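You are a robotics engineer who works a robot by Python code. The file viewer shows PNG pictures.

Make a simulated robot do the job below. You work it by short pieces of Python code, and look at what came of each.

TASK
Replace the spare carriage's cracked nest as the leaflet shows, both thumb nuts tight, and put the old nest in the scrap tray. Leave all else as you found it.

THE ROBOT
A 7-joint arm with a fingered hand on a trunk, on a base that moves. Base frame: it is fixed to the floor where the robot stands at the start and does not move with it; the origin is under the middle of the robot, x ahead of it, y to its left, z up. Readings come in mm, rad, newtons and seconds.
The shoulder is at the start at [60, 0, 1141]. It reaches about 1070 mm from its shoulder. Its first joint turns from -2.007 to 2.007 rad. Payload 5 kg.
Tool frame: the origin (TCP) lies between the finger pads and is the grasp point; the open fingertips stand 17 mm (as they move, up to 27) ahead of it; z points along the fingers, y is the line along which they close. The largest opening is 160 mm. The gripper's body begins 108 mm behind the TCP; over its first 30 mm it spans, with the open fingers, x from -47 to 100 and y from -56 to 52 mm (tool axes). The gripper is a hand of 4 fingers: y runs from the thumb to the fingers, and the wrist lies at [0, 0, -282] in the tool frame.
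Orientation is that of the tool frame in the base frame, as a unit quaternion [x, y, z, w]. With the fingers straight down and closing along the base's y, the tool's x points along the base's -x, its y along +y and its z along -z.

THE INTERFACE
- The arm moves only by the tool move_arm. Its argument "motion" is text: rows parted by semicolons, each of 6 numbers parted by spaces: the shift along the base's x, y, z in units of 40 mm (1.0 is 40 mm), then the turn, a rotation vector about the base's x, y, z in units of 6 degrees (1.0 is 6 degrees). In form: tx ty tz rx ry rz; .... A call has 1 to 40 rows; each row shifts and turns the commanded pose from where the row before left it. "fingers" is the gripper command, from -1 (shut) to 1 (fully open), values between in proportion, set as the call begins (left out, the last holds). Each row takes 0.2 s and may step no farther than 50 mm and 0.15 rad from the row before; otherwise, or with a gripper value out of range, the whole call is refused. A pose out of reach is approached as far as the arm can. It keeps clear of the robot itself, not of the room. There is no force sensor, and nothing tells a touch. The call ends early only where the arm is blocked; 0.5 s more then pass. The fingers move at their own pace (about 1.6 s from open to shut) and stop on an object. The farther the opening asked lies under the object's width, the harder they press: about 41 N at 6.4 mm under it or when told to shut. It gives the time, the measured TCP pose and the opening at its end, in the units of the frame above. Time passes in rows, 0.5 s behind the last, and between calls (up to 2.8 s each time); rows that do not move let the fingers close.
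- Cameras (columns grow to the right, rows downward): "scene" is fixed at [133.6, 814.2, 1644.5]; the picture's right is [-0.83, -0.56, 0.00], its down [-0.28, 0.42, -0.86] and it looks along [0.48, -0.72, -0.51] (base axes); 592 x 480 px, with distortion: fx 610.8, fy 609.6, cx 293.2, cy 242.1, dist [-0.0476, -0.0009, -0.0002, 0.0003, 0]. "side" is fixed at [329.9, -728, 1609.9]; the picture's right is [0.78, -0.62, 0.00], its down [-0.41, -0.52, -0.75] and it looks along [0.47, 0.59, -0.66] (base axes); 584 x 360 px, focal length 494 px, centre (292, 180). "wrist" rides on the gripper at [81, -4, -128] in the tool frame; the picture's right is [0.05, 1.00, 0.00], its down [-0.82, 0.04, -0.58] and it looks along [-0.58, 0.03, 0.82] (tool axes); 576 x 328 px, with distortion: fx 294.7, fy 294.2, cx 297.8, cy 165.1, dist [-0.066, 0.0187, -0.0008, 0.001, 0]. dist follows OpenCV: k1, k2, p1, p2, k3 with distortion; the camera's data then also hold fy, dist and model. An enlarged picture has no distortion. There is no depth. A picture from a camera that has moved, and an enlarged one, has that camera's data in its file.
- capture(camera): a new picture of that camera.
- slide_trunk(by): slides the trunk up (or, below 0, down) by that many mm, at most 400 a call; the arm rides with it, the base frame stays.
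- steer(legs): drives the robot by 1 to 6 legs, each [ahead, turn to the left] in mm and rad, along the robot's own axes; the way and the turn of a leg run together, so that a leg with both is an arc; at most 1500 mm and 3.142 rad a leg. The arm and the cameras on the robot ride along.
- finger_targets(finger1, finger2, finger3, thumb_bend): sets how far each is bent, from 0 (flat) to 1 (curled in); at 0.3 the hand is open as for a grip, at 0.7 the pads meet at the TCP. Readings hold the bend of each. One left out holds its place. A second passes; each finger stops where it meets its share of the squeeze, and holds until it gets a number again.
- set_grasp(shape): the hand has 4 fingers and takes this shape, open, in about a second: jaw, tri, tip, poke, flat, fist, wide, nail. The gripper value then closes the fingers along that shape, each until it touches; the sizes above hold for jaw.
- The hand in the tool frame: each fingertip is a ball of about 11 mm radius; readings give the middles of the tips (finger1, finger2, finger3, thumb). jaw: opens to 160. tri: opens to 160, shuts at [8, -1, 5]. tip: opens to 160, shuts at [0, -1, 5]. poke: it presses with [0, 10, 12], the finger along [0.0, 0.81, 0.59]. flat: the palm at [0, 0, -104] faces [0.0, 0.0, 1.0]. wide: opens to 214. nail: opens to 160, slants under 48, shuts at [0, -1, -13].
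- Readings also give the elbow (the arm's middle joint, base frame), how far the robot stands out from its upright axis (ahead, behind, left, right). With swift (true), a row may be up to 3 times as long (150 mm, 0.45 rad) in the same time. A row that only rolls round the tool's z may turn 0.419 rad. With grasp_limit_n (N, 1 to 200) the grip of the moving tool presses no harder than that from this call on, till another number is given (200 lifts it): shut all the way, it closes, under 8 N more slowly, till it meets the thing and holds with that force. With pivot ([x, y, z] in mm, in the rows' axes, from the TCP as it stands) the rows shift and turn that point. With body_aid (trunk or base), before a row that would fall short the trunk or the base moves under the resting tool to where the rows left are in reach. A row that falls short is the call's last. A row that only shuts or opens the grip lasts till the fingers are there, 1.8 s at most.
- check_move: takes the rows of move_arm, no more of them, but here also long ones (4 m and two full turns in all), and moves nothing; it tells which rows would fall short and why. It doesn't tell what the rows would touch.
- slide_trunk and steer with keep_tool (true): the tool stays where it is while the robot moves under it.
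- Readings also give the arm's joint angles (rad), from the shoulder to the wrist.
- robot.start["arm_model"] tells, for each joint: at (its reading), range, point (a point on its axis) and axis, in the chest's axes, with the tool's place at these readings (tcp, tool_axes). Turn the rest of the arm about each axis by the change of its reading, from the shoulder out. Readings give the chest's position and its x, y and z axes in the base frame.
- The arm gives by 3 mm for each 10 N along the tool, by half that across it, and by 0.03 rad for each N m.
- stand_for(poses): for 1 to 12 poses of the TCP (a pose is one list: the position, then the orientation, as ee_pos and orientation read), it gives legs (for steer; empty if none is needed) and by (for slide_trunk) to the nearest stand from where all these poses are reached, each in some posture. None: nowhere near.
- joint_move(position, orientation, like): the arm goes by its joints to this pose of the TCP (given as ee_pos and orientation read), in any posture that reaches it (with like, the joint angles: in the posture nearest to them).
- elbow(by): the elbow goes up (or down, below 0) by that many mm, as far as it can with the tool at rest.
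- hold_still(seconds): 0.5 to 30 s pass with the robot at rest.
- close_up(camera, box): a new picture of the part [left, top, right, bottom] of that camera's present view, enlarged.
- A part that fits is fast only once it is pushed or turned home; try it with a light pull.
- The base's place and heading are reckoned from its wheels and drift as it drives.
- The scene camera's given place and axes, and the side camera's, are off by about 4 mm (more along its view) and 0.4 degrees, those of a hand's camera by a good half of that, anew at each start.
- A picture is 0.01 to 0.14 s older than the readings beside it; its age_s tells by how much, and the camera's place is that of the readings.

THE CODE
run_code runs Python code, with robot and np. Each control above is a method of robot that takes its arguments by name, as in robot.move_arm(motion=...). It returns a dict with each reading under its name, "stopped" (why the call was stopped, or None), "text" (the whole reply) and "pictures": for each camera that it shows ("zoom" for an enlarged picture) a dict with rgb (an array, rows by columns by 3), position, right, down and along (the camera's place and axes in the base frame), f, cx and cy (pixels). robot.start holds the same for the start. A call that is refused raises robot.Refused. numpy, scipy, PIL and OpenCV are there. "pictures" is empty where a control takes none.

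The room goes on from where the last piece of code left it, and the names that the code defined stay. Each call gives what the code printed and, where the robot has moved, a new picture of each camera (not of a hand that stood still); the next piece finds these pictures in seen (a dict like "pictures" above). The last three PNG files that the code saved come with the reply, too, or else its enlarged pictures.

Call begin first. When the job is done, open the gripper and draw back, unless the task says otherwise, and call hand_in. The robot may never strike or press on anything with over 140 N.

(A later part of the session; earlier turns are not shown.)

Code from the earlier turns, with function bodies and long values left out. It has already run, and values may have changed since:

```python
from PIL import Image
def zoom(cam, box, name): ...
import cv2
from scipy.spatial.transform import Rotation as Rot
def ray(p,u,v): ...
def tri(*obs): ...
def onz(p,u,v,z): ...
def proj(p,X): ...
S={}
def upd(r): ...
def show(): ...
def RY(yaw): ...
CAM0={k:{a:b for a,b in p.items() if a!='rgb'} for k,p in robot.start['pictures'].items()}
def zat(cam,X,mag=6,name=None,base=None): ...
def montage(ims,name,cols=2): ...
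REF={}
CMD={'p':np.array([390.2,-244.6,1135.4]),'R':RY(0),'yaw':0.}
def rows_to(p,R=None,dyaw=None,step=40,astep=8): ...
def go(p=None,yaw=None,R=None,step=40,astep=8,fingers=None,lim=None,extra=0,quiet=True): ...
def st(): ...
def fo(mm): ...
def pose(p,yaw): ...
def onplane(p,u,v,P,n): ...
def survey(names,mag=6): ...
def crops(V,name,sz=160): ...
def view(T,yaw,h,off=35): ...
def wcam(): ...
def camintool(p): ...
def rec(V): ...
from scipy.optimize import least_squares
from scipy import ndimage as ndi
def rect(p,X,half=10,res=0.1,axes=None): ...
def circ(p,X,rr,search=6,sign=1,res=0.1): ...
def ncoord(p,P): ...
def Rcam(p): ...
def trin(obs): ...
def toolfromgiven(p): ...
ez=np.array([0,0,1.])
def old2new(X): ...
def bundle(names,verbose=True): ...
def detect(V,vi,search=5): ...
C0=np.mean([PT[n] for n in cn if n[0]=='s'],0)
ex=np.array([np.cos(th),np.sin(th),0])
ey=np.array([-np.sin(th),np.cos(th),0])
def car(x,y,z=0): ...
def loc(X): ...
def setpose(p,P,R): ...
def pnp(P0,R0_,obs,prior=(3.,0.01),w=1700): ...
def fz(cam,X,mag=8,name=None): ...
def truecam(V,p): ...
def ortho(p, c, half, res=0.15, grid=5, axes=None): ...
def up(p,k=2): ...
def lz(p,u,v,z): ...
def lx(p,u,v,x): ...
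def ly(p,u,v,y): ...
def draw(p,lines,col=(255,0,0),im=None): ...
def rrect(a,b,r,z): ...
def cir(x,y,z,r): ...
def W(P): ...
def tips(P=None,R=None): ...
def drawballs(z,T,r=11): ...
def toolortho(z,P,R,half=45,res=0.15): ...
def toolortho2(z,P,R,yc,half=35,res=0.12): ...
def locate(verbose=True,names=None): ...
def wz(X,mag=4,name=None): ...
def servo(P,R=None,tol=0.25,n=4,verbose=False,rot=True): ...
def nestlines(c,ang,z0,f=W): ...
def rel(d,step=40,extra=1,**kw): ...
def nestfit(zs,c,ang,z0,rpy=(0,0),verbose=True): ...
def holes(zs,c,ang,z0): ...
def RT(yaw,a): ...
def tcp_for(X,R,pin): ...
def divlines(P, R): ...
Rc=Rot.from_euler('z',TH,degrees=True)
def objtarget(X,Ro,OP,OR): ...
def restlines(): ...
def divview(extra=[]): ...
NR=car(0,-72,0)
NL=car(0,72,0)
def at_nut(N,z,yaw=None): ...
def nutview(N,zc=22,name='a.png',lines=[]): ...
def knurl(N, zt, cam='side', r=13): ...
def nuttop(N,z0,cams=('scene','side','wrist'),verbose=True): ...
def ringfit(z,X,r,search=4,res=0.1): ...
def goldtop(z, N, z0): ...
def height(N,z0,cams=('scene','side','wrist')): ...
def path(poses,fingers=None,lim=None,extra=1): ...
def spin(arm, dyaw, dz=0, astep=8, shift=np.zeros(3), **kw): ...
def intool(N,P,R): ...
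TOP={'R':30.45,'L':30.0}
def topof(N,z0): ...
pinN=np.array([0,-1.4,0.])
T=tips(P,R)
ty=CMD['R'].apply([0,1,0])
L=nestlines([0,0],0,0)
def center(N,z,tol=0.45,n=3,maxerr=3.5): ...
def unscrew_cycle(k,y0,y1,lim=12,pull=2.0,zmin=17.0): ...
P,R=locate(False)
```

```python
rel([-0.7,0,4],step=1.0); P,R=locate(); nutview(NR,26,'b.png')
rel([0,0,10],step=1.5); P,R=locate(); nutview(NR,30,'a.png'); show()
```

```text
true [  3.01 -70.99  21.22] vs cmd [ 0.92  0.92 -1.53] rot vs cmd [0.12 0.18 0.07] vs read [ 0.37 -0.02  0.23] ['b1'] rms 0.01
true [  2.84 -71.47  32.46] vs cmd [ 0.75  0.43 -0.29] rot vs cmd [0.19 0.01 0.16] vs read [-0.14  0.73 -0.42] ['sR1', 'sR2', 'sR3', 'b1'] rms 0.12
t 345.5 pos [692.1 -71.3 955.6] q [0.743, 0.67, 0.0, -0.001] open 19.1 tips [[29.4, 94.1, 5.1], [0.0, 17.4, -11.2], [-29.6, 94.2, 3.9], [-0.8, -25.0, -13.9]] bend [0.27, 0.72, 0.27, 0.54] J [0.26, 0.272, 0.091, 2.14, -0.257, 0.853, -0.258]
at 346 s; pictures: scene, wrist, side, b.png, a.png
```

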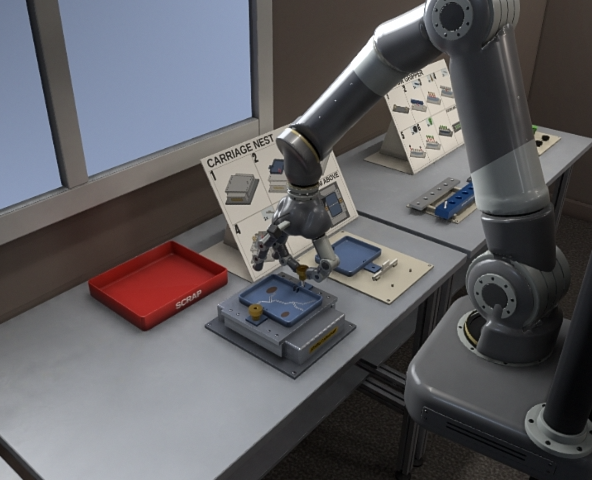

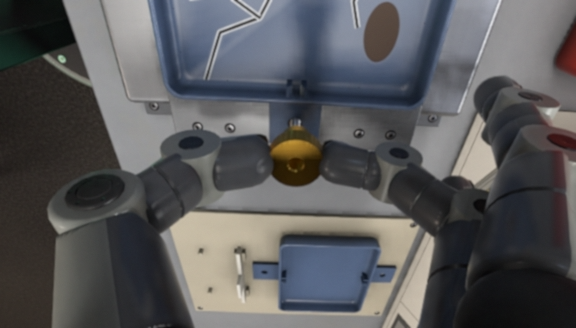

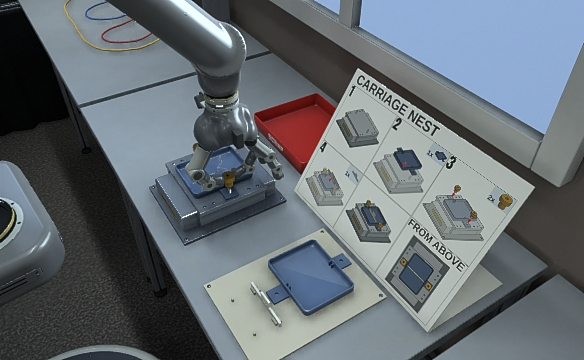

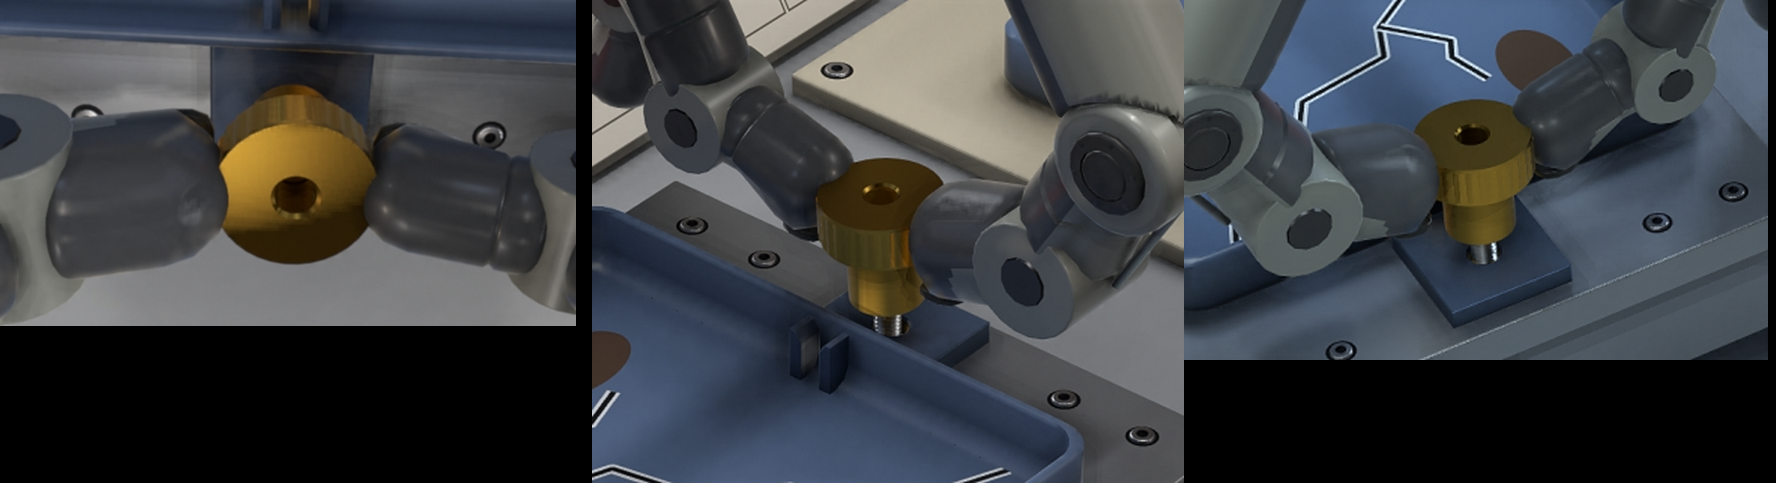

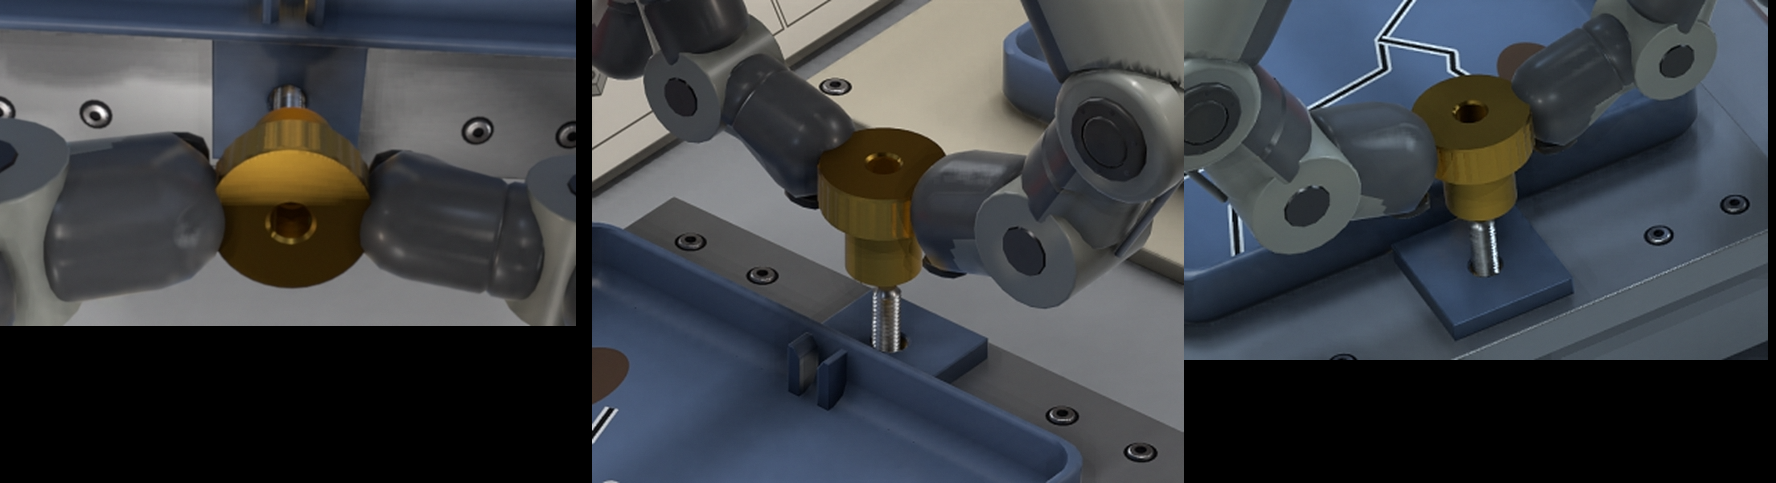

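```python
rel([0,0,10],step=3); P,R=locate()
def basis(a):
    u=np.cross(a,[0,1.,0]); u/=np.linalg.norm(u); return u,np.cross(a,u)
def nutsil(B,a,o):
    # silhouette points of the nut (bottom centre B, axis a) for a camera at o, with outward 3D directions
    d=o-(B+a*20); h=d-a*(d@a); h/=np.linalg.norm(h); s=np.cross(a,h); P=[];Nn=[]
    for t in np.radians(np.arange(-80,81,8)):
        v=-h*np.cos(t)+s*np.sin(t); P.append(B+a*26+v*12.85); Nn.append(v)
    for t in np.radians(np.arange(-80,81,10)):
        v=h*np.cos(t)+s*np.sin(t); P.append(B+v*7.9); Nn.append(v)
    for sg in (1,-1):
        for zz in np.arange(17.5,25.5,1.5): P.append(B+a*zz+s*sg*12.9); Nn.append(s*sg)
        for zz in np.arange(1,9,1.): P.append(B+a*zz+s*sg*7.95); Nn.append(s*sg)
        for t in np.radians([55,62,69,76]):
            v=h*np.cos(t)+sg*s*np.sin(t); P.append(B+a*16.5+v*12.9); Nn.append(v)
    return np.array(P),np.array(Nn)
def goldmap(z):
    im=z['rgb'].astype(np.float32); return ndi.gaussian_filter((im[...,0]-im[...,2])/(im[...,0]+im[...,2]+10),0.7)
def nutlines(B,a):
    u,v=basis(a); t=np.linspace(0,2*np.pi,49)[:,None]
    return [B+a*h+r*(u*np.cos(t)+v*np.sin(t)) for h,r in [(26,12.9),(26,3.9),(0,7.9)]]
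def fitnut(B,a,P,R,name='a.png',cams=('wrist','scene','side'),it=4):
    zs=[wz(B+a*15,4) if c=='wrist' else fz(c,B+a*13,13 if c=='scene' else 11) for c in cams]; G=[goldmap(z) for z in zs]
    ft=np.array(S['fingertips']); occ=[]
    for i,rr in ((1,11.5),(3,13.5)):
        for k in np.arange(0,40,4): occ.append((P+R.apply(ft[i]+np.sign(ft[i][1])*k*np.array([0,0.96,0])+k*np.array([0,0,-0.28])),rr+(1.5 if k>15 else 0)))
        occ.append((P+R.apply(ft[i]+[0,-np.sign(ft[i][1])*3,9]),6.5))
    B=np.array(B,float);a=np.array(a,float)
    for k in range(it):
        M=[]
        for zi,(z,g) in enumerate(zip(zs,G)):
            Pm,Nm=nutsil(B,a,z['position']); uv=proj(z,Pm); n=proj(z,Pm+Nm*0.5)-uv
            sc=z['f']/((B-z['position'])@z['along'])
            for j in range(len(Pm)):
                if any(np.linalg.norm(proj(z,c)[0]-uv[j])<rr*sc for c,rr in occ): continue
                nn=n[j]/np.linalg.norm(n[j]); ts=np.arange(-1,1.001,0.02)*(2.6 if k<2 else 1.3)*sc
                q=uv[j]+ts[:,None]*nn
                if q.min()<1 or q[:,0].max()>g.shape[1]-2 or q[:,1].max()>g.shape[0]-2: continue
                v=ndi.map_coordinates(g,[q[:,1],q[:,0]],order=1)
                if v[:8].mean()<0.35 or v[-8:].mean()>0.22: continue
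                lvl=0.5*(v[:8].mean()+v[-8:].mean()); i0=np.argmax(v<lvl); M.append((zi,j,q[i0],nn,sc))
        u,v_=basis(a)
        def un(x):
            aa=a+u*x[3]/20+v_*x[4]/20; aa/=np.linalg.norm(aa); return B+x[:3],aa
        def f(x):
            b,aa=un(x); U=[proj(z,nutsil(b,aa,z['position'])[0]) for z in zs]
            return np.concatenate([[((U[zi][j]-q)@nn)/sc for zi,j,q,nn,sc in M],x*0.02])
        s=least_squares(f,np.zeros(5),loss='soft_l1',f_scale=0.15); B,a=un(s.x)
    cnt=[sum(1 for m in M if m[0]==i) for i in range(len(zs))]
    print('nut bottom',loc(B),'tilt deg',np.degrees([a@ex,a@ey]),'pts',cnt,'rms %.2f'%np.sqrt((s.fun[:-5]**2).mean()),'| in tool',R.inv().apply(B-P),np.degrees(R.inv().apply(a)[:2]))
    if name:
        ims=[]
        for zi,z in enumerate(zs):
            im=draw(z,nutlines(B,a))
            for m in M:
                if m[0]==zi: cv2.circle(im,tuple(int(round(t)) for t in m[2]),1,(0,255,0),-1)
            ims.append(im)
        montage(ims,name,3)
    return B,a
B,a=fitnut(P+R.apply([0,-1.8,8.8]),ez,P,R)
HN={'B':R.inv().apply(B-P),'a':R.inv().apply(a)}
z1=up(fz('scene',NR+ez*12,20),1.2); z2=up(fz('side',NR+ez*12,16),1.2)
L=[W(cir(0,-72,h,3)) for h in (4,18)]+[W(cir(0,-72,20,1.5))]
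montage([draw(z1,L),draw(z2,L)],'b.png')
```

```text
true [  2.39 -70.78  40.74] vs cmd [ 0.3   1.12 -2.01] rot vs cmd [0.09 0.09 0.07] vs read [ 0.45 -0.36  0.57] ['sR0', 'sR1', 'sR2', 'sR3'] rms 0.12
nut bottom [  0.22 -71.61  31.17] tilt deg [-0.25  1.96] pts [28, 33, 34] rms 0.38 | in tool [-0.85 -2.15  9.57] [ 2.04 -0.34]
at 347 s; pictures: scene, wrist, side, a.png, b.png
```

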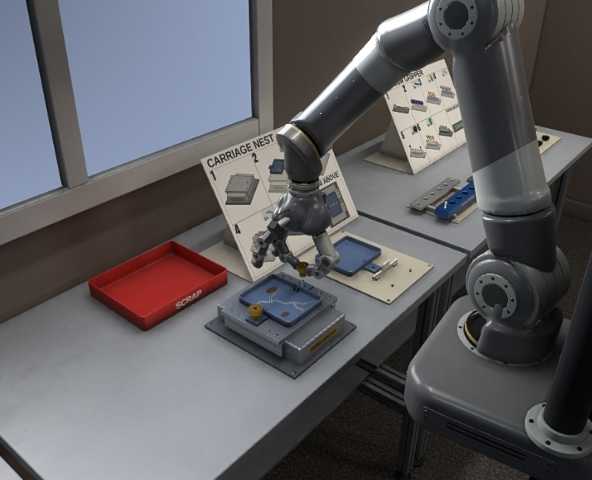

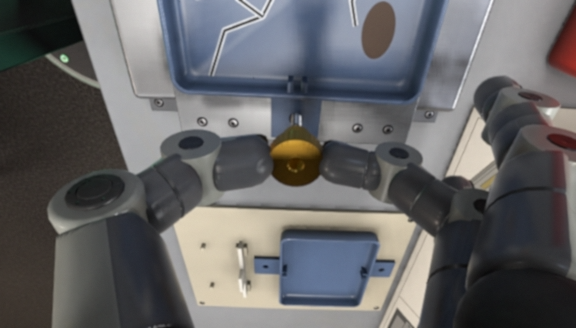

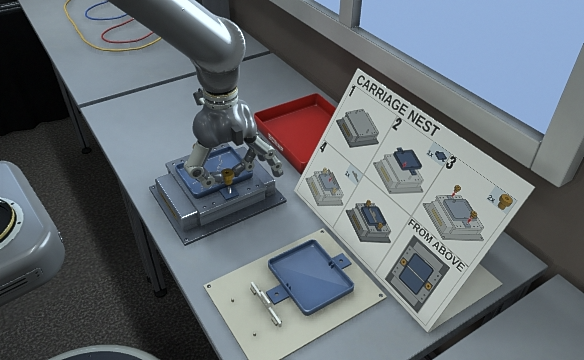

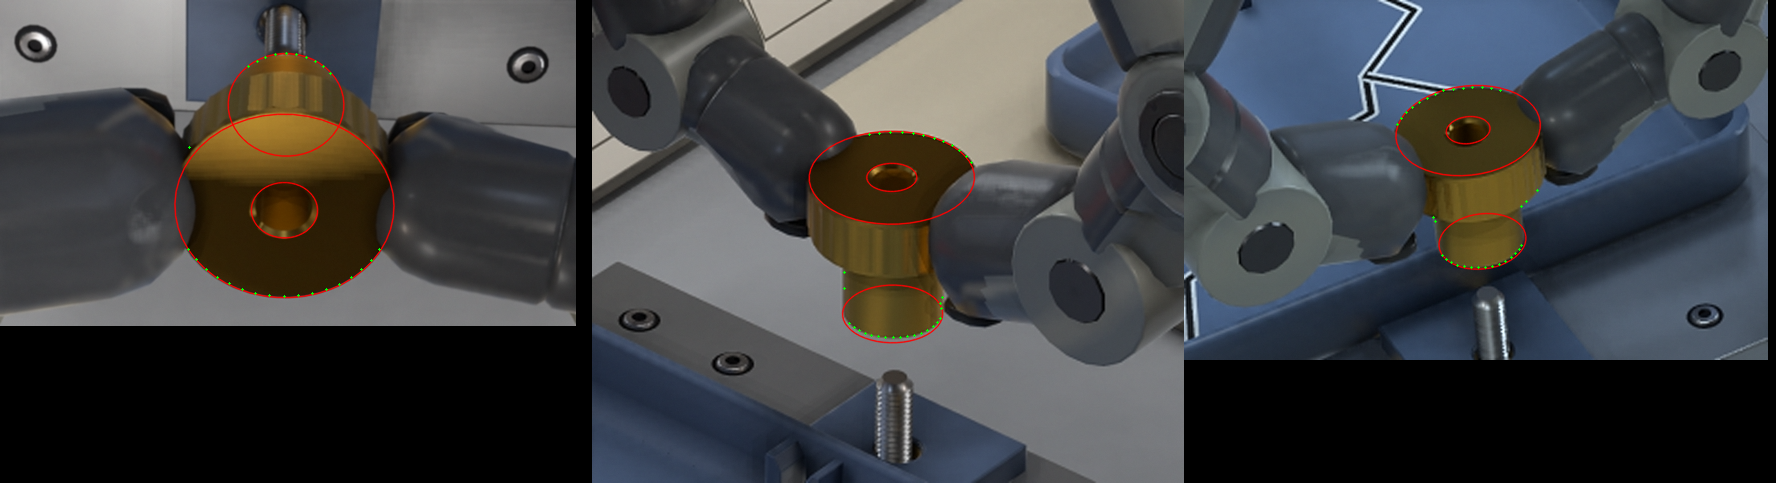

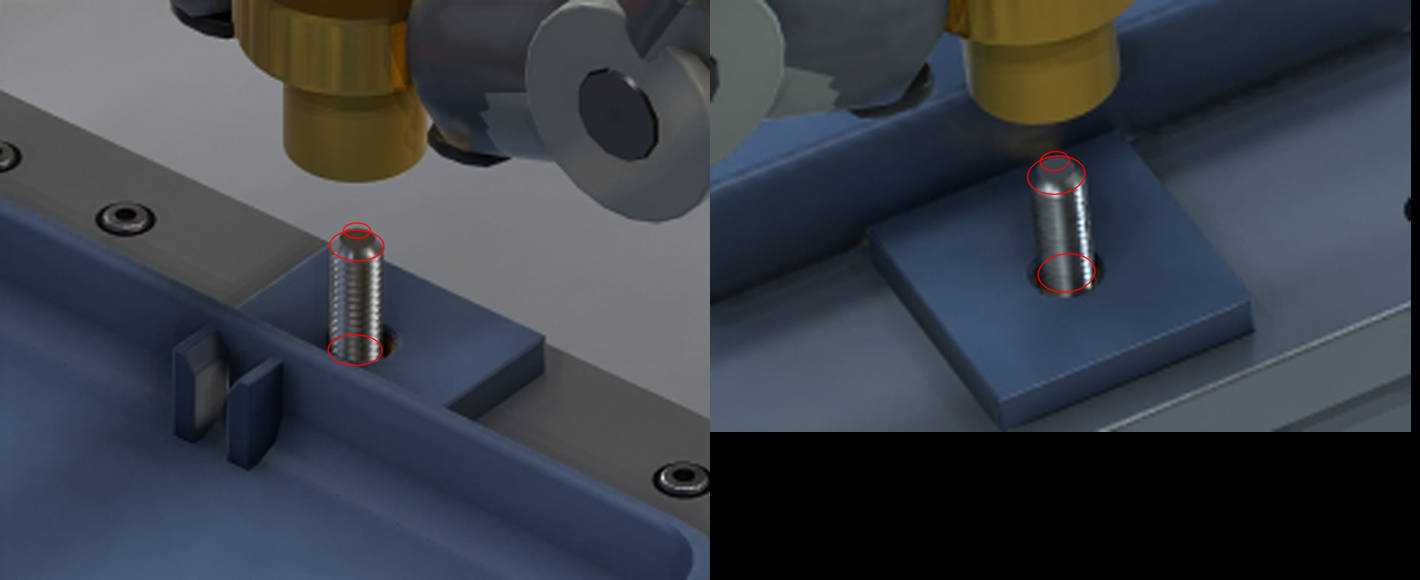

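```python
NH=[26.0]
def nutsil(B,a,o):
    H=NH[0]; d=o-(B+a*20); h=d-a*(d@a); h/=np.linalg.norm(h); s=np.cross(a,h); P=[];Nn=[]
    for t in np.radians(np.arange(-80,81,8)):
        v=-h*np.cos(t)+s*np.sin(t); P.append(B+a*H+v*12.85); Nn.append(v)
    for t in np.radians(np.arange(-80,81,10)):
        v=h*np.cos(t)+s*np.sin(t); P.append(B+v*7.9); Nn.append(v)
    for sg in (1,-1):
        for zz in np.arange(-8.5,-0.5,1.5): P.append(B+a*(H+zz)+s*sg*12.9); Nn.append(s*sg)
        for zz in np.arange(1,7,1.): P.append(B+a*zz+s*sg*7.95); Nn.append(s*sg)
    return np.array(P),np.array(Nn)
def nutlines(B,a):
    u,v=basis(a); t=np.linspace(0,2*np.pi,49)[:,None]
    return [B+a*h+r*(u*np.cos(t)+v*np.sin(t)) for h,r in [(NH[0],12.9),(NH[0],3.9),(0,7.9)]]
for H in [26,25.5,25,24.5]:
    NH[0]=H; B,a=fitnut(B,a,P,R,name=None)
NH[0]=25
z1=up(fz('scene',NL+ez*15,18),1.2); z2=up(REF['nutR','side'],2)
montage([draw(z1,nutlines(NL+ez*5,ez)+[W([[-15,85.5,5],[15,85.5,5]])]),draw(z2,nutlines(NR+ez*5,ez)+[W([[-15,-85.5,5],[15,-85.5,5]]),W([[-15,-85.5,0],[15,-85.5,0]])])],'b.png')
```

```text
nut bottom [  0.2  -71.63  31.2 ] tilt deg [-0.38  2.12] pts [26, 32, 32] rms 0.36 | in tool [-0.87 -2.17  9.54] [ 2.2  -0.48]
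nut bottom [  0.11 -71.51  31.53] tilt deg [-0.4   1.19] pts [26, 32, 30] rms 0.24 | in tool [-0.75 -2.26  9.21] [ 1.28 -0.5 ]
nut bottom [  0.15 -71.46  31.87] tilt deg [-0.7   0.76] pts [26, 32, 32] rms 0.15 | in tool [-0.7  -2.22  8.87] [ 0.84 -0.8 ]
nut bottom [  0.05 -71.27  32.21] tilt deg [-0.58 -0.13] pts [27, 31, 31] rms 0.27 | in tool [-0.51 -2.32  8.54] [-0.05 -0.68]
at 347 s; pictures: none, as the robot has not moved
```

```python
B,a=fitnut(B,a,P,R,name=None); HN={'B':R.inv().apply(B-P),'a':R.inv().apply(a)}
print('table edge', [loc(onz(CAM0['scene'],*uv,C0[2]-62)) for uv in [(466,254),(212,478),(340,365)]])
rel([0,0,25],step=10)
go(car(-60,-200,70),yaw=-186,step=20)
go(car(-100,-350,30),yaw=-276,step=20,extra=1,quiet=False)
PEG={'R':car(-100,-350,-56),'L':car(-100,-270,-56)}
P,R=locate()
go(CMD['p']+(PEG['R']+ez*22-R.apply(HN['B']))-P,step=12,extra=1)
P,R=locate(); show()
B,a=fitnut(P+R.apply(HN['B']),R.apply(HN['a']),P,R)
```

```text
nut bottom [  0.07 -71.54  31.89] tilt deg [-0.57  0.98] pts [23, 33, 30] rms 0.18 | in tool [-0.77 -2.3   8.85] [ 1.06 -0.67]
table edge [array([-161.7 , -517.31,  -62.  ]), array([-160.54,  348.81,  -62.  ]), array([-159.78,   12.79,  -62.  ])]
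t 353.5 pos [ 562.3 -335.9  950.9] err [ 1.42  0.87 -1.15] yaw -276.0 aerr [0.09 0.08 0.25] open 19.1 J [0.431, 0.347, -0.485, 2.091, 0.0, 0.883, 1.96] roll [2.967, -5.76] chest [205.0, 1.1, 1141.2]
true [ -98.44 -349.32   29.4 ] vs cmd [ 1.56  0.68 -0.6 ] rot vs cmd [0.07 0.12 0.23] vs read [-0.14 -0.24  0.28] ['b0', 'b3'] rms 0.01
true [-103.19 -351.06  -25.33] vs cmd [ 0.66  0.41 -0.79] rot vs cmd [0.06 0.18 0.38] vs read [ 0.76 -0.1  -0.32] ['b0', 'b1', 'b3'] rms 0.10
t 355.0 pos [ 557.1 -336.6  898.1] q [-0.671, 0.741, 0.002, -0.001] open 19.1 tips [[29.4, 94.1, 5.1], [0.0, 17.4, -11.2], [-29.6, 94.2, 3.9], [-0.8, -25.0, -13.9]] bend [0.27, 0.72, 0.27, 0.54] J [0.48, 0.452, -0.443, 2.122, 0.129, 0.737, 1.915]
nut bottom [-100.89 -350.65  -34.1 ] tilt deg [ 0.11 -1.01] pts [32, 43, 32] rms 0.15 | in tool [-0.39 -2.33  8.76] [0.96 0.08]
at 355 s; pictures: scene, wrist, side, a.png
```

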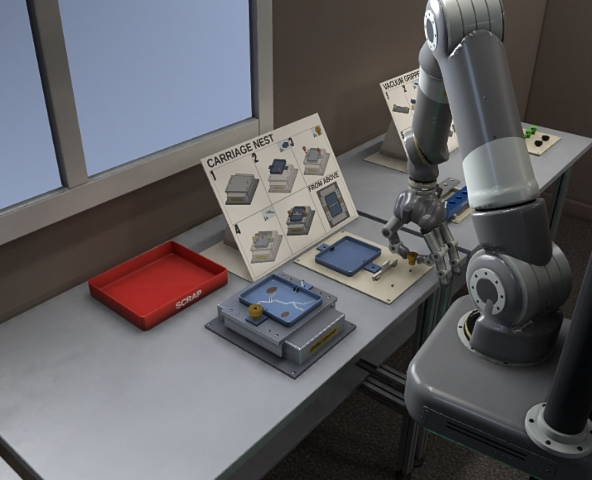

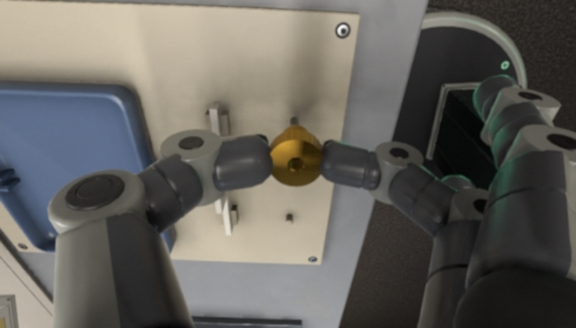

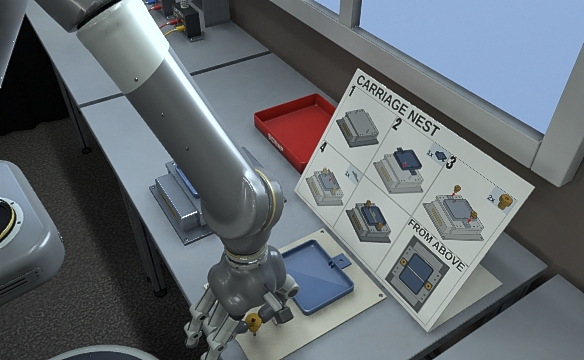

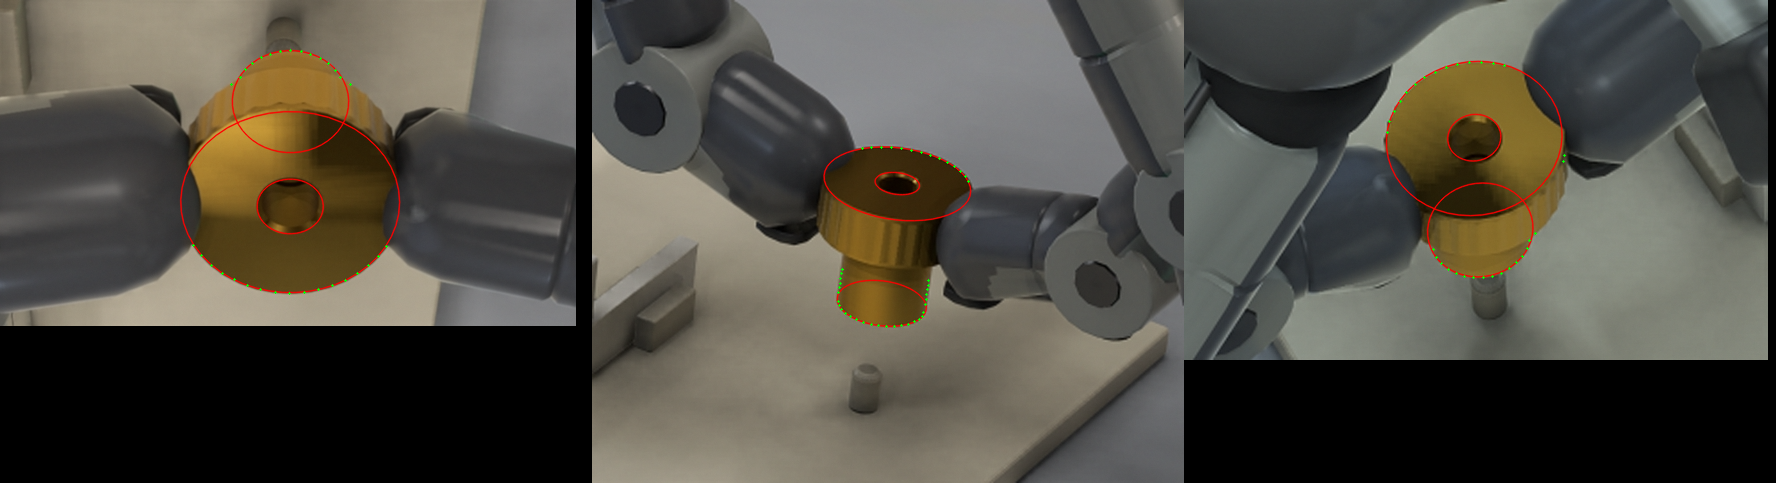

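```python
def nutnow(name=None,cams=('wrist','scene','side')):
    P,R=locate(False); B,a=fitnut(P+R.apply(HN['B']),R.apply(HN['a']),P,R,name=name,cams=cams,it=3)
    HN['B']=R.inv().apply(B-P);HN['a']=R.inv().apply(a); return B,a
def nut_to(X,tol=0.35,n=3,step=3,cams=('wrist','scene','side')):
    for i in range(n+1):
        B,a=nutnow(cams=cams); e=X-B
        if (np.linalg.norm(e[:2])<tol and abs(e[2])<0.8) or i==n: break
        go(CMD['p']+e*(1 if i==0 else 0.85),step=step,extra=1)
    return B,a,e
B,a,e=nut_to(PEG['R']+ez*10.5)
if np.linalg.norm(e[:2])<0.6:
    rel([0,0,-5],step=1.2); B,a=nutnow('b.png')
```

```text
nut bottom [-100.89 -350.66  -34.1 ] tilt deg [ 0.15 -0.97] pts [32, 43, 32] rms 0.15 | in tool [-0.38 -2.33  8.75] [0.92 0.04]
nut bottom [ -99.14 -351.48  -44.87] tilt deg [-0.49 -0.75] pts [32, 44, 33] rms 0.19 | in tool [-0.1  -2.51  8.12] [0.68 0.67]
nut bottom [-100.46 -350.02  -46.05] tilt deg [-0.56 -0.55] pts [32, 43, 33] rms 0.18 | in tool [-0.18 -2.43  8.4 ] [0.44 0.7 ]
nut bottom [-100.33 -350.14  -46.08] tilt deg [-0.45 -0.84] pts [31, 43, 33] rms 0.16 | in tool [-0.2  -2.46  8.46] [0.74 0.59]
nut bottom [ -99.84 -349.61  -50.04] tilt deg [-3.46 -0.11] pts [33, 44, 33] rms 0.20 | in tool [-0.11 -3.04  8.36] [0.06 3.61]
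at 359 s; pictures: scene, wrist, side, b.png
```

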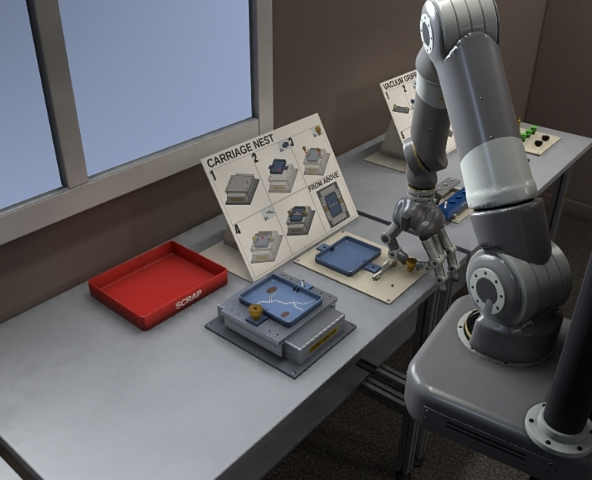

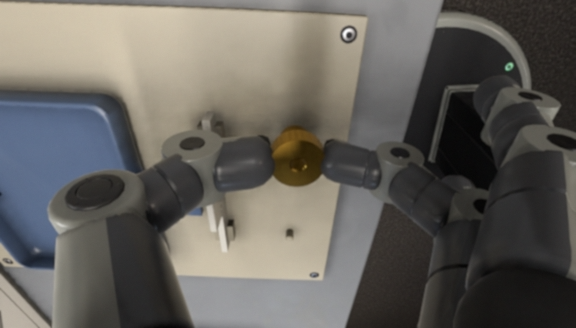

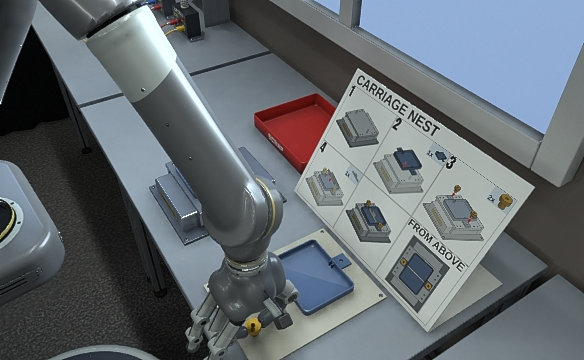

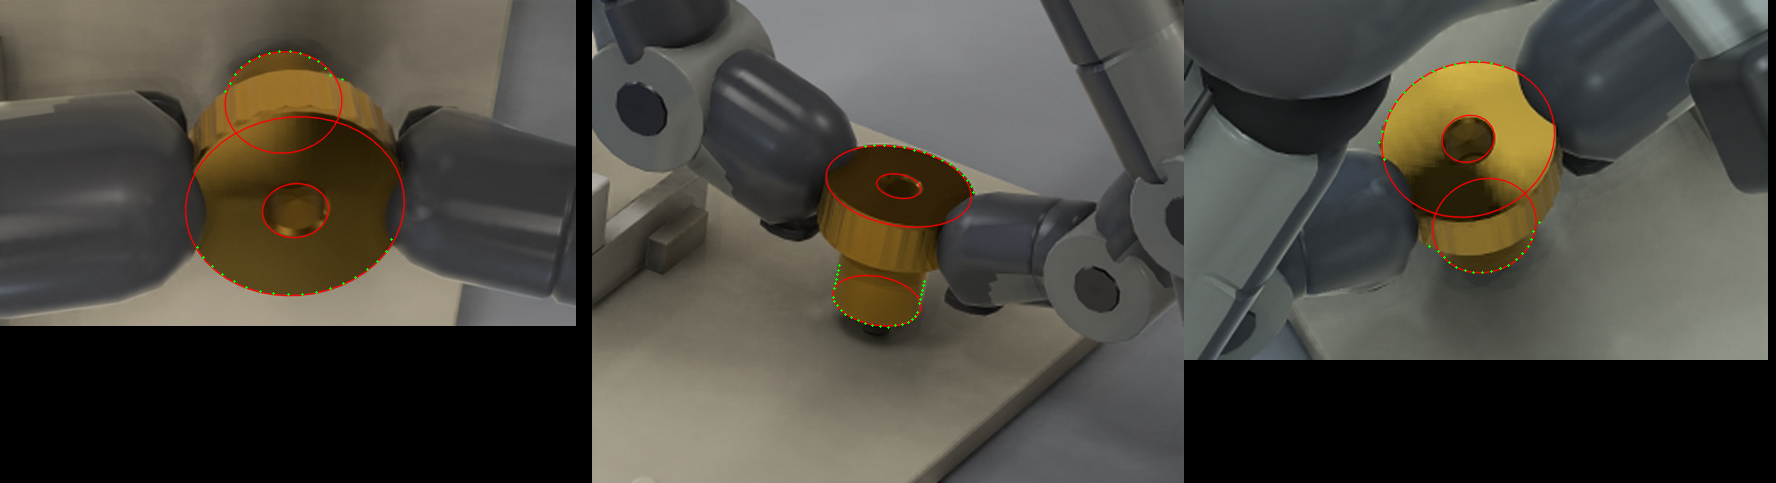

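```python
rel([0.6,0,-3],step=1.0); B,a=nutnow()
rel([0,0,-(loc(B)[2]+56)-0.2],step=1.0); B,a=nutnow('b.png'); show()
```

```text
nut bottom [ -99.46 -349.82  -53.96] tilt deg [-4.13 -0.48] pts [32, 43, 33] rms 0.22 | in tool [-0.13 -3.11  8.16] [0.36 4.28]
nut bottom [ -99.14 -350.43  -55.56] tilt deg [-2.32 -1.51] pts [30, 42, 33] rms 0.18 | in tool [-0.38 -2.78  8.09] [1.42 2.48]
t 361.2 pos [ 558.7 -336.3  876.2] q [-0.671, 0.742, 0.001, 0.0] open 19.2 tips [[29.4, 94.1, 5.1], [-0.2, 17.4, -12.1], [-29.6, 94.2, 3.9], [0.2, -24.8, -14.2]] bend [0.27, 0.71, 0.27, 0.54] J [0.499, 0.497, -0.419, 2.126, 0.182, 0.682, 1.901]
at 361 s; pictures: scene, wrist, side, b.png
```

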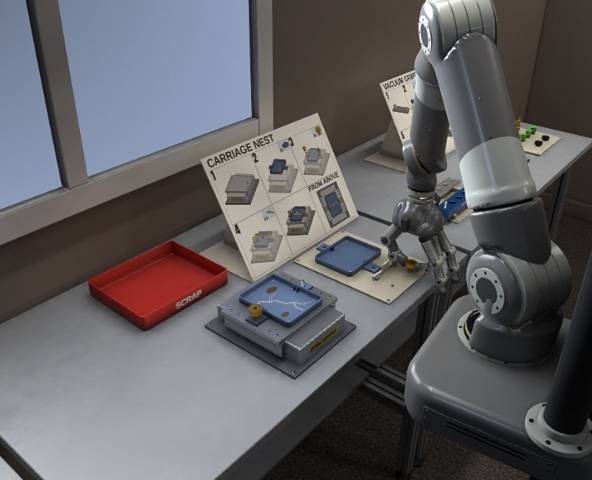

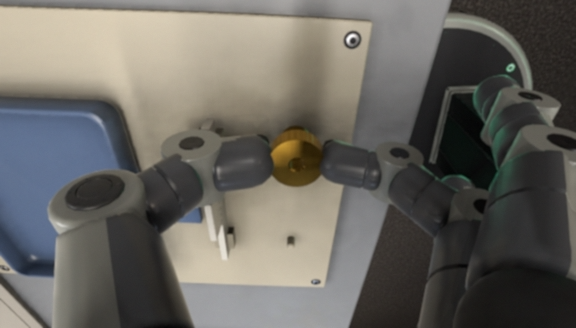

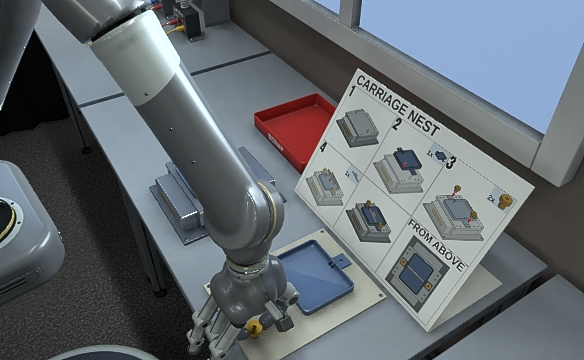

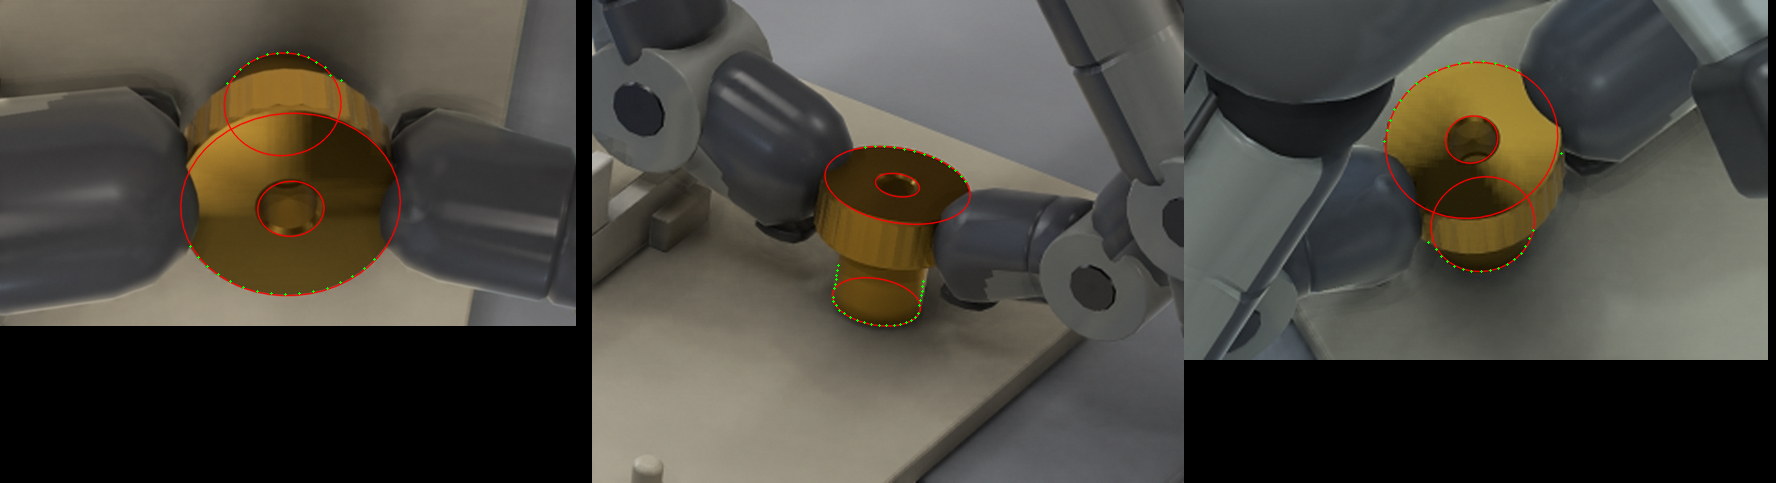

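```python
go(fingers=fo(38),extra=6); show()
rel([0,0,25],step=5); rel([0,0,85],step=20)
L=nutlines(PEG['R'],ez)+divlines(car(-55,-310,-56),Rc)
montage([draw(z,L) for z in [fz('scene',car(-80,-325,-45),10),fz('side',car(-80,-325,-45),7)]],'a.png')
go(car(-30,-100,80),yaw=-186,step=30)
go(car(0,72,60),yaw=-96,step=30,extra=1,quiet=False)
r=robot.check_move(motion='0 0 0 0 0 15;0 0 0 0 0 15'); print(r['text'])
```

```text
t 363.7 pos [ 558.7 -336.2  876.4] q [-0.671, 0.742, 0.001, 0.0] open 36.9 tips [[30.8, 125.4, -15.7], [0.5, 28.3, -11.1], [-29.4, 124.8, -15.2], [0.3, -32.5, -13.5]] bend [0.01, 0.65, 0.01, 0.5] J [0.499, 0.497, -0.419, 2.126, 0.182, 0.682, 1.902]
t 372.1 pos [705.6  74.1 981.6] err [ 1.7   1.45 -0.45] yaw -96.0 aerr [-0.08  0.09  0.32] open 37.0 J [0.01, 0.257, 0.18, 2.082, -0.314, 0.946, 0.07] roll [3.142, -3.665] chest [205.2, 1.5, 1141.6]
every row is in reach
fingertips at the last pose, as now bent (base frame): [[578.0, 57.0, 996.0], [677.0, 77.0, 992.0], [584.0, 116.0, 996.0], [737.0, 70.0, 995.0]]
at 372 s; pictures: scene, wrist, side, a.png
```

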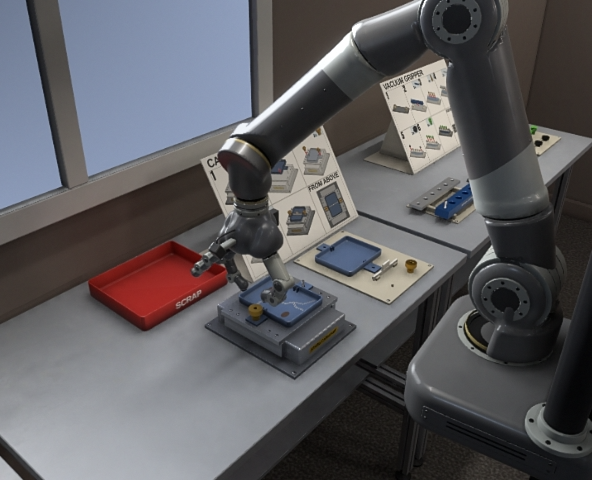

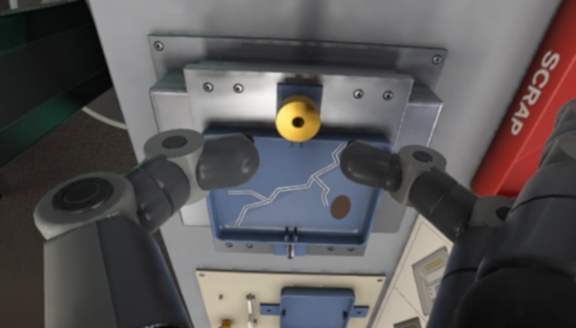

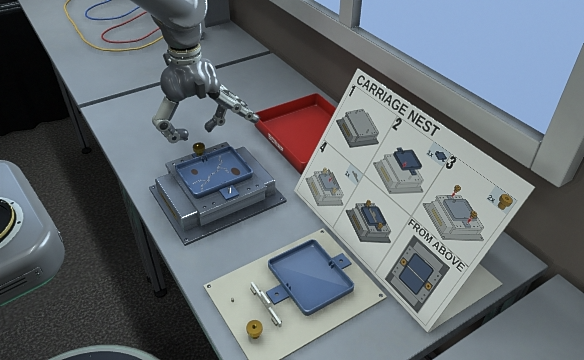

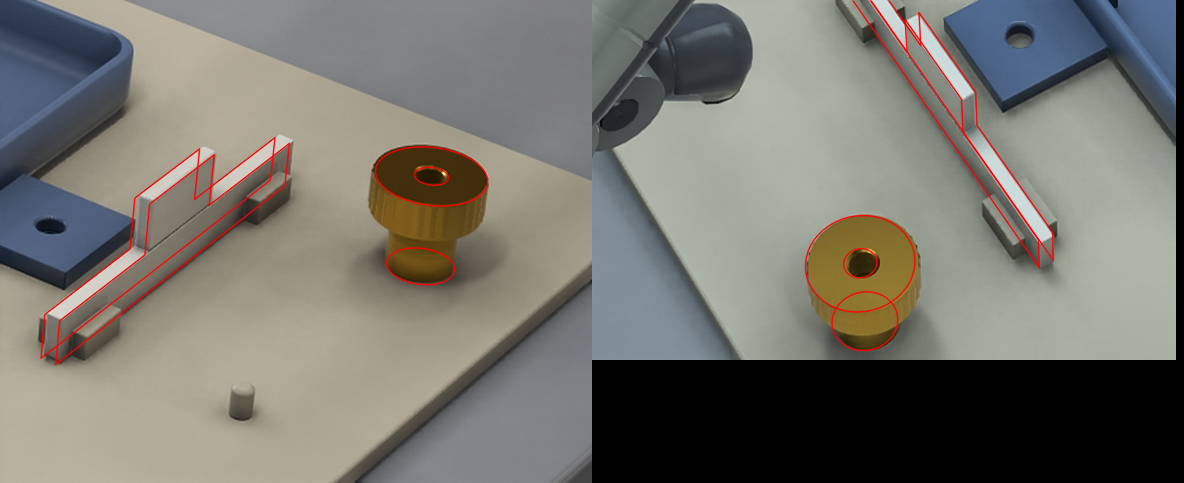

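```python
for y in [-6,80,-96]:
    spin(CMD['R'].apply(-pinN),y-CMD['yaw'],astep=10); st(); locate()
P,R=locate(False); go(CMD['p']+at_nut(NL,30)-P,R=RY(CMD['yaw'])*R.inv()*CMD['R'],step=8,extra=1)
P,R,e=center(NL,16.0); print(e)
nutview(NL,name='b.png')
go(fingers=-1,lim=35,extra=6); show(); P,R=locate(); print(intool(NL,P,R))
K=[knurl(NL,30,'wrist')]
for i in range(4):
    spin(P-NL,4,astep=4); P,R=locate(False); K.append(knurl(NL,30,'wrist')); print(intool(NL,P,R),np.degrees((R*CMD['R'].inv()).as_rotvec()),loc(P)[2])
Image.fromarray(cv2.resize(np.vstack([k[:40] for k in K]),None,fx=2,fy=2)).save('a.png')
```

```text
t 374.4 pos [705.1  74.4 980.3] err [ 2.45  0.21 -1.75] yaw -6.0 aerr [ 0.34 -0.13  0.16] open 37.0 J [0.222, 0.271, 0.419, 2.087, -0.398, 0.944, -1.424] roll [4.712, -2.094] chest [205.2, 1.2, 1141.6]
true [-0.04 73.96 58.9 ] vs cmd [ 1.35  0.56 -1.1 ] rot vs cmd [ 0.19 -0.13  0.25] vs read [-0.62  0.1   0.41] ['sL1', 'sR1', 'sL2', 'sR2', 'sL3', 'sR3'] rms 0.16
t 376.6 pos [702.5  73.3 980.3] err [ 1.37  0.26 -1.75] yaw 80.0 aerr [ 0.16 -0.01  0.34] open 37.0 J [0.471, 0.312, 0.702, 2.091, -0.527, 0.965, -2.827] roll [6.283, -0.524] chest [205.2, 1.1, 1141.2]
true [-1.48 71.8  58.27] vs cmd [ 1.32 -0.3  -1.73] rot vs cmd [0.07 0.01 0.33] vs read [-0.22  0.38  0.16] ['sL0', 'sL1', 'sL2', 'sL3'] rms 0.09
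t 380.7 pos [706.2  73.8 980.8] err [ 2.3   1.15 -1.25] yaw -96.0 aerr [-0.08  0.09 -0.32] open 37.0 J [0.009, 0.257, 0.18, 2.079, -0.314, 0.946, 0.077] roll [3.142, -3.665] chest [205.2, 1.2, 1141.2]
true [ 1.67 73.37 59.08] vs cmd [ 1.67  1.37 -0.92] rot vs cmd [ 0.01  0.05 -0.23] vs read [-0.38 -0.61 -0.14] ['sL0', 'sR0', 'sL1', 'sR1', 'sL2', 'sR2', 'sL3', 'sR3'] rms 0.15
[0.1  0.11 0.44]
t 386.8 pos [705.4  71.3 936.5] q [0.744, 0.668, -0.001, 0.0] open 18.0 tips [[30.7, 97.4, 3.2], [0.4, 19.3, -12.0], [-30.0, 93.9, 5.0], [-0.4, -24.2, -15.2]] bend [0.25, 0.72, 0.27, 0.55] J [0.003, 0.333, 0.169, 2.114, -0.298, 0.817, 0.126]
true [ 1.44 71.06 15.07] vs cmd [ 1.48  0.38 -1.39] rot vs cmd [0.01 0.2  0.16] vs read [-0.07 -0.12  0.29] ['sL0', 'sL1', 'sL2', 'sL3'] rms 0.12
[ 0.93 -1.43]
[ 0.98 -1.52] [ 0.06  0.01 -0.01] 14.973054215322122
[ 0.94 -1.55] [ 0.19 -0.15 -0.07] 15.02030737814539
[ 0.89 -1.62] [ 0.25 -0.29 -0.18] 15.079296350875893
[ 0.22 -1.55] [ 0.06 -0.09  0.07] 15.075333669033512
at 389 s; pictures: scene, wrist, side, b.png, a.png
```

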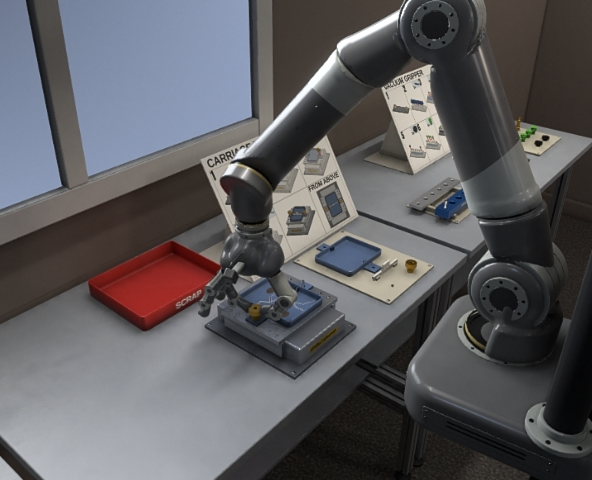

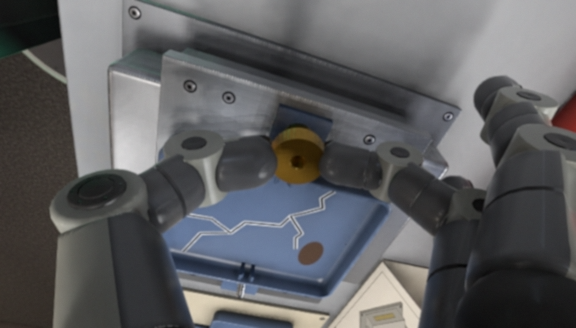

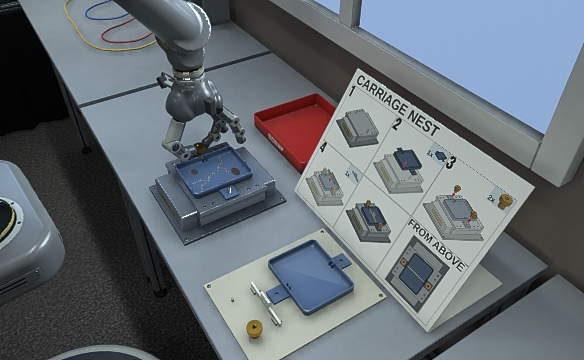

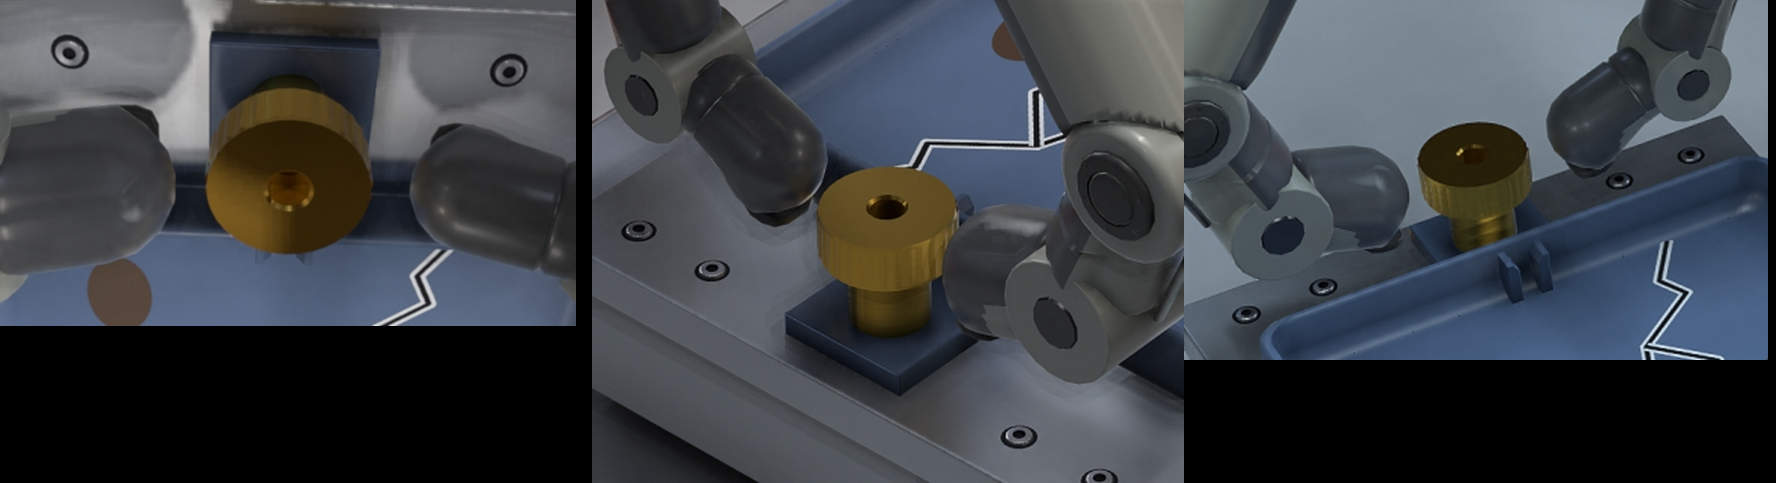

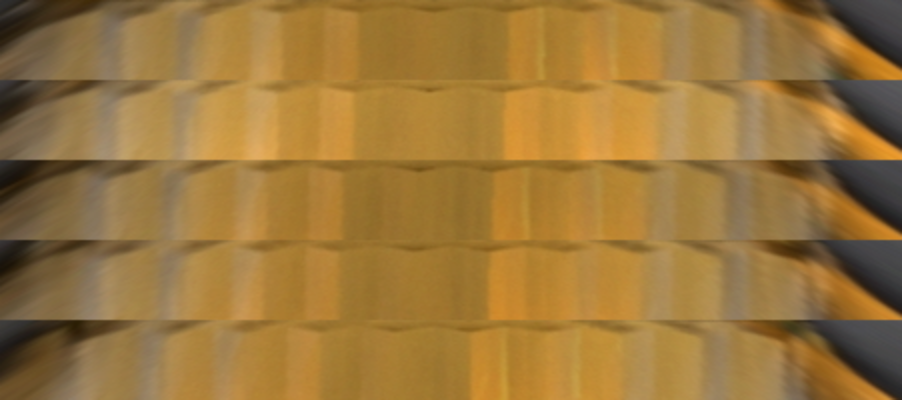

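```python
spin(P-NL,20,dz=0.7,astep=5); P,R=locate(False); print(intool(NL,P,R),loc(P)[2],S['fingertips'])
spin(P-NL,80-CMD['yaw'],dz=0.4,astep=7); P,R=locate(False); print(intool(NL,P,R),loc(P)[2]); st()
go(fingers=fo(38),extra=5); show()
h,hh=topof(NL,30.4); print(h,hh); TOP['L']=h
for i in range(3):
    if unscrew_cycle('L',-96,80,zmin=16.5): break
locate(); nutview(NL,26)
```

```text
[ 0.41 -1.68] 15.639004104920218 [[29.7, 94.7, 5.0], [-0.8, 17.7, -11.7], [-29.5, 94.1, 4.5], [0.1, -23.2, -15.0]]
[ 0.23 -1.51] 16.34881980745297
t 395.2 pos [702.   73.2 938.7] err [ 1.27  0.59 -0.91] yaw 80.0 aerr [ 0.42 -0.1   0.28] open 17.4 J [0.548, 0.436, 0.803, 2.119, -0.681, 0.887, -2.649] roll [6.283, -0.524] chest [205.4, 1.3, 1140.8]
t 398.1 pos [702.   73.2 938.6] q [-0.642, 0.767, 0.003, 0.001] open 38.6 tips [[30.1, 124.3, -14.9], [0.2, 30.4, -12.0], [-30.6, 125.5, -14.4], [0.0, -32.0, -14.1]] bend [0.02, 0.65, 0.01, 0.5] J [0.546, 0.436, 0.803, 2.121, -0.681, 0.885, -2.644]
30.375 {'scene': (30.45, 19), 'side': (30.1, 19)}
L centring err [ 0.42 -0.12 -0.15] nut in tool [ 0.26 -1.36] -> [ 0.17 -1.55] open 19.8 z 16.6 top 30.810000000000002 pulled 30.835 (tool +0.7)
L centring err [ 0.18 -0.36  0.24] nut in tool [-0.44 -1.53] -> [-1.04 -2.19] open 20.4 z 16.3 top 31.325000000000003 pulled 31.35 (tool +0.4)
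L centring err [ 0.16  0.51 -0.02] nut in tool [ 0.41 -1.12] -> [ 0.84 -1.7 ] open 19.4 z 16.0 top 31.835 pulled 31.86 (tool +1.5)
true [-1.46 72.39 16.62] vs cmd [ 1.34  1.23 -2.6 ] rot vs cmd [ 0.2  -0.03  0.12] vs read [ 0.31  0.14 -0.01] ['sL0'] rms 0.00
at 446 s; pictures: scene, wrist, side, a.png
```

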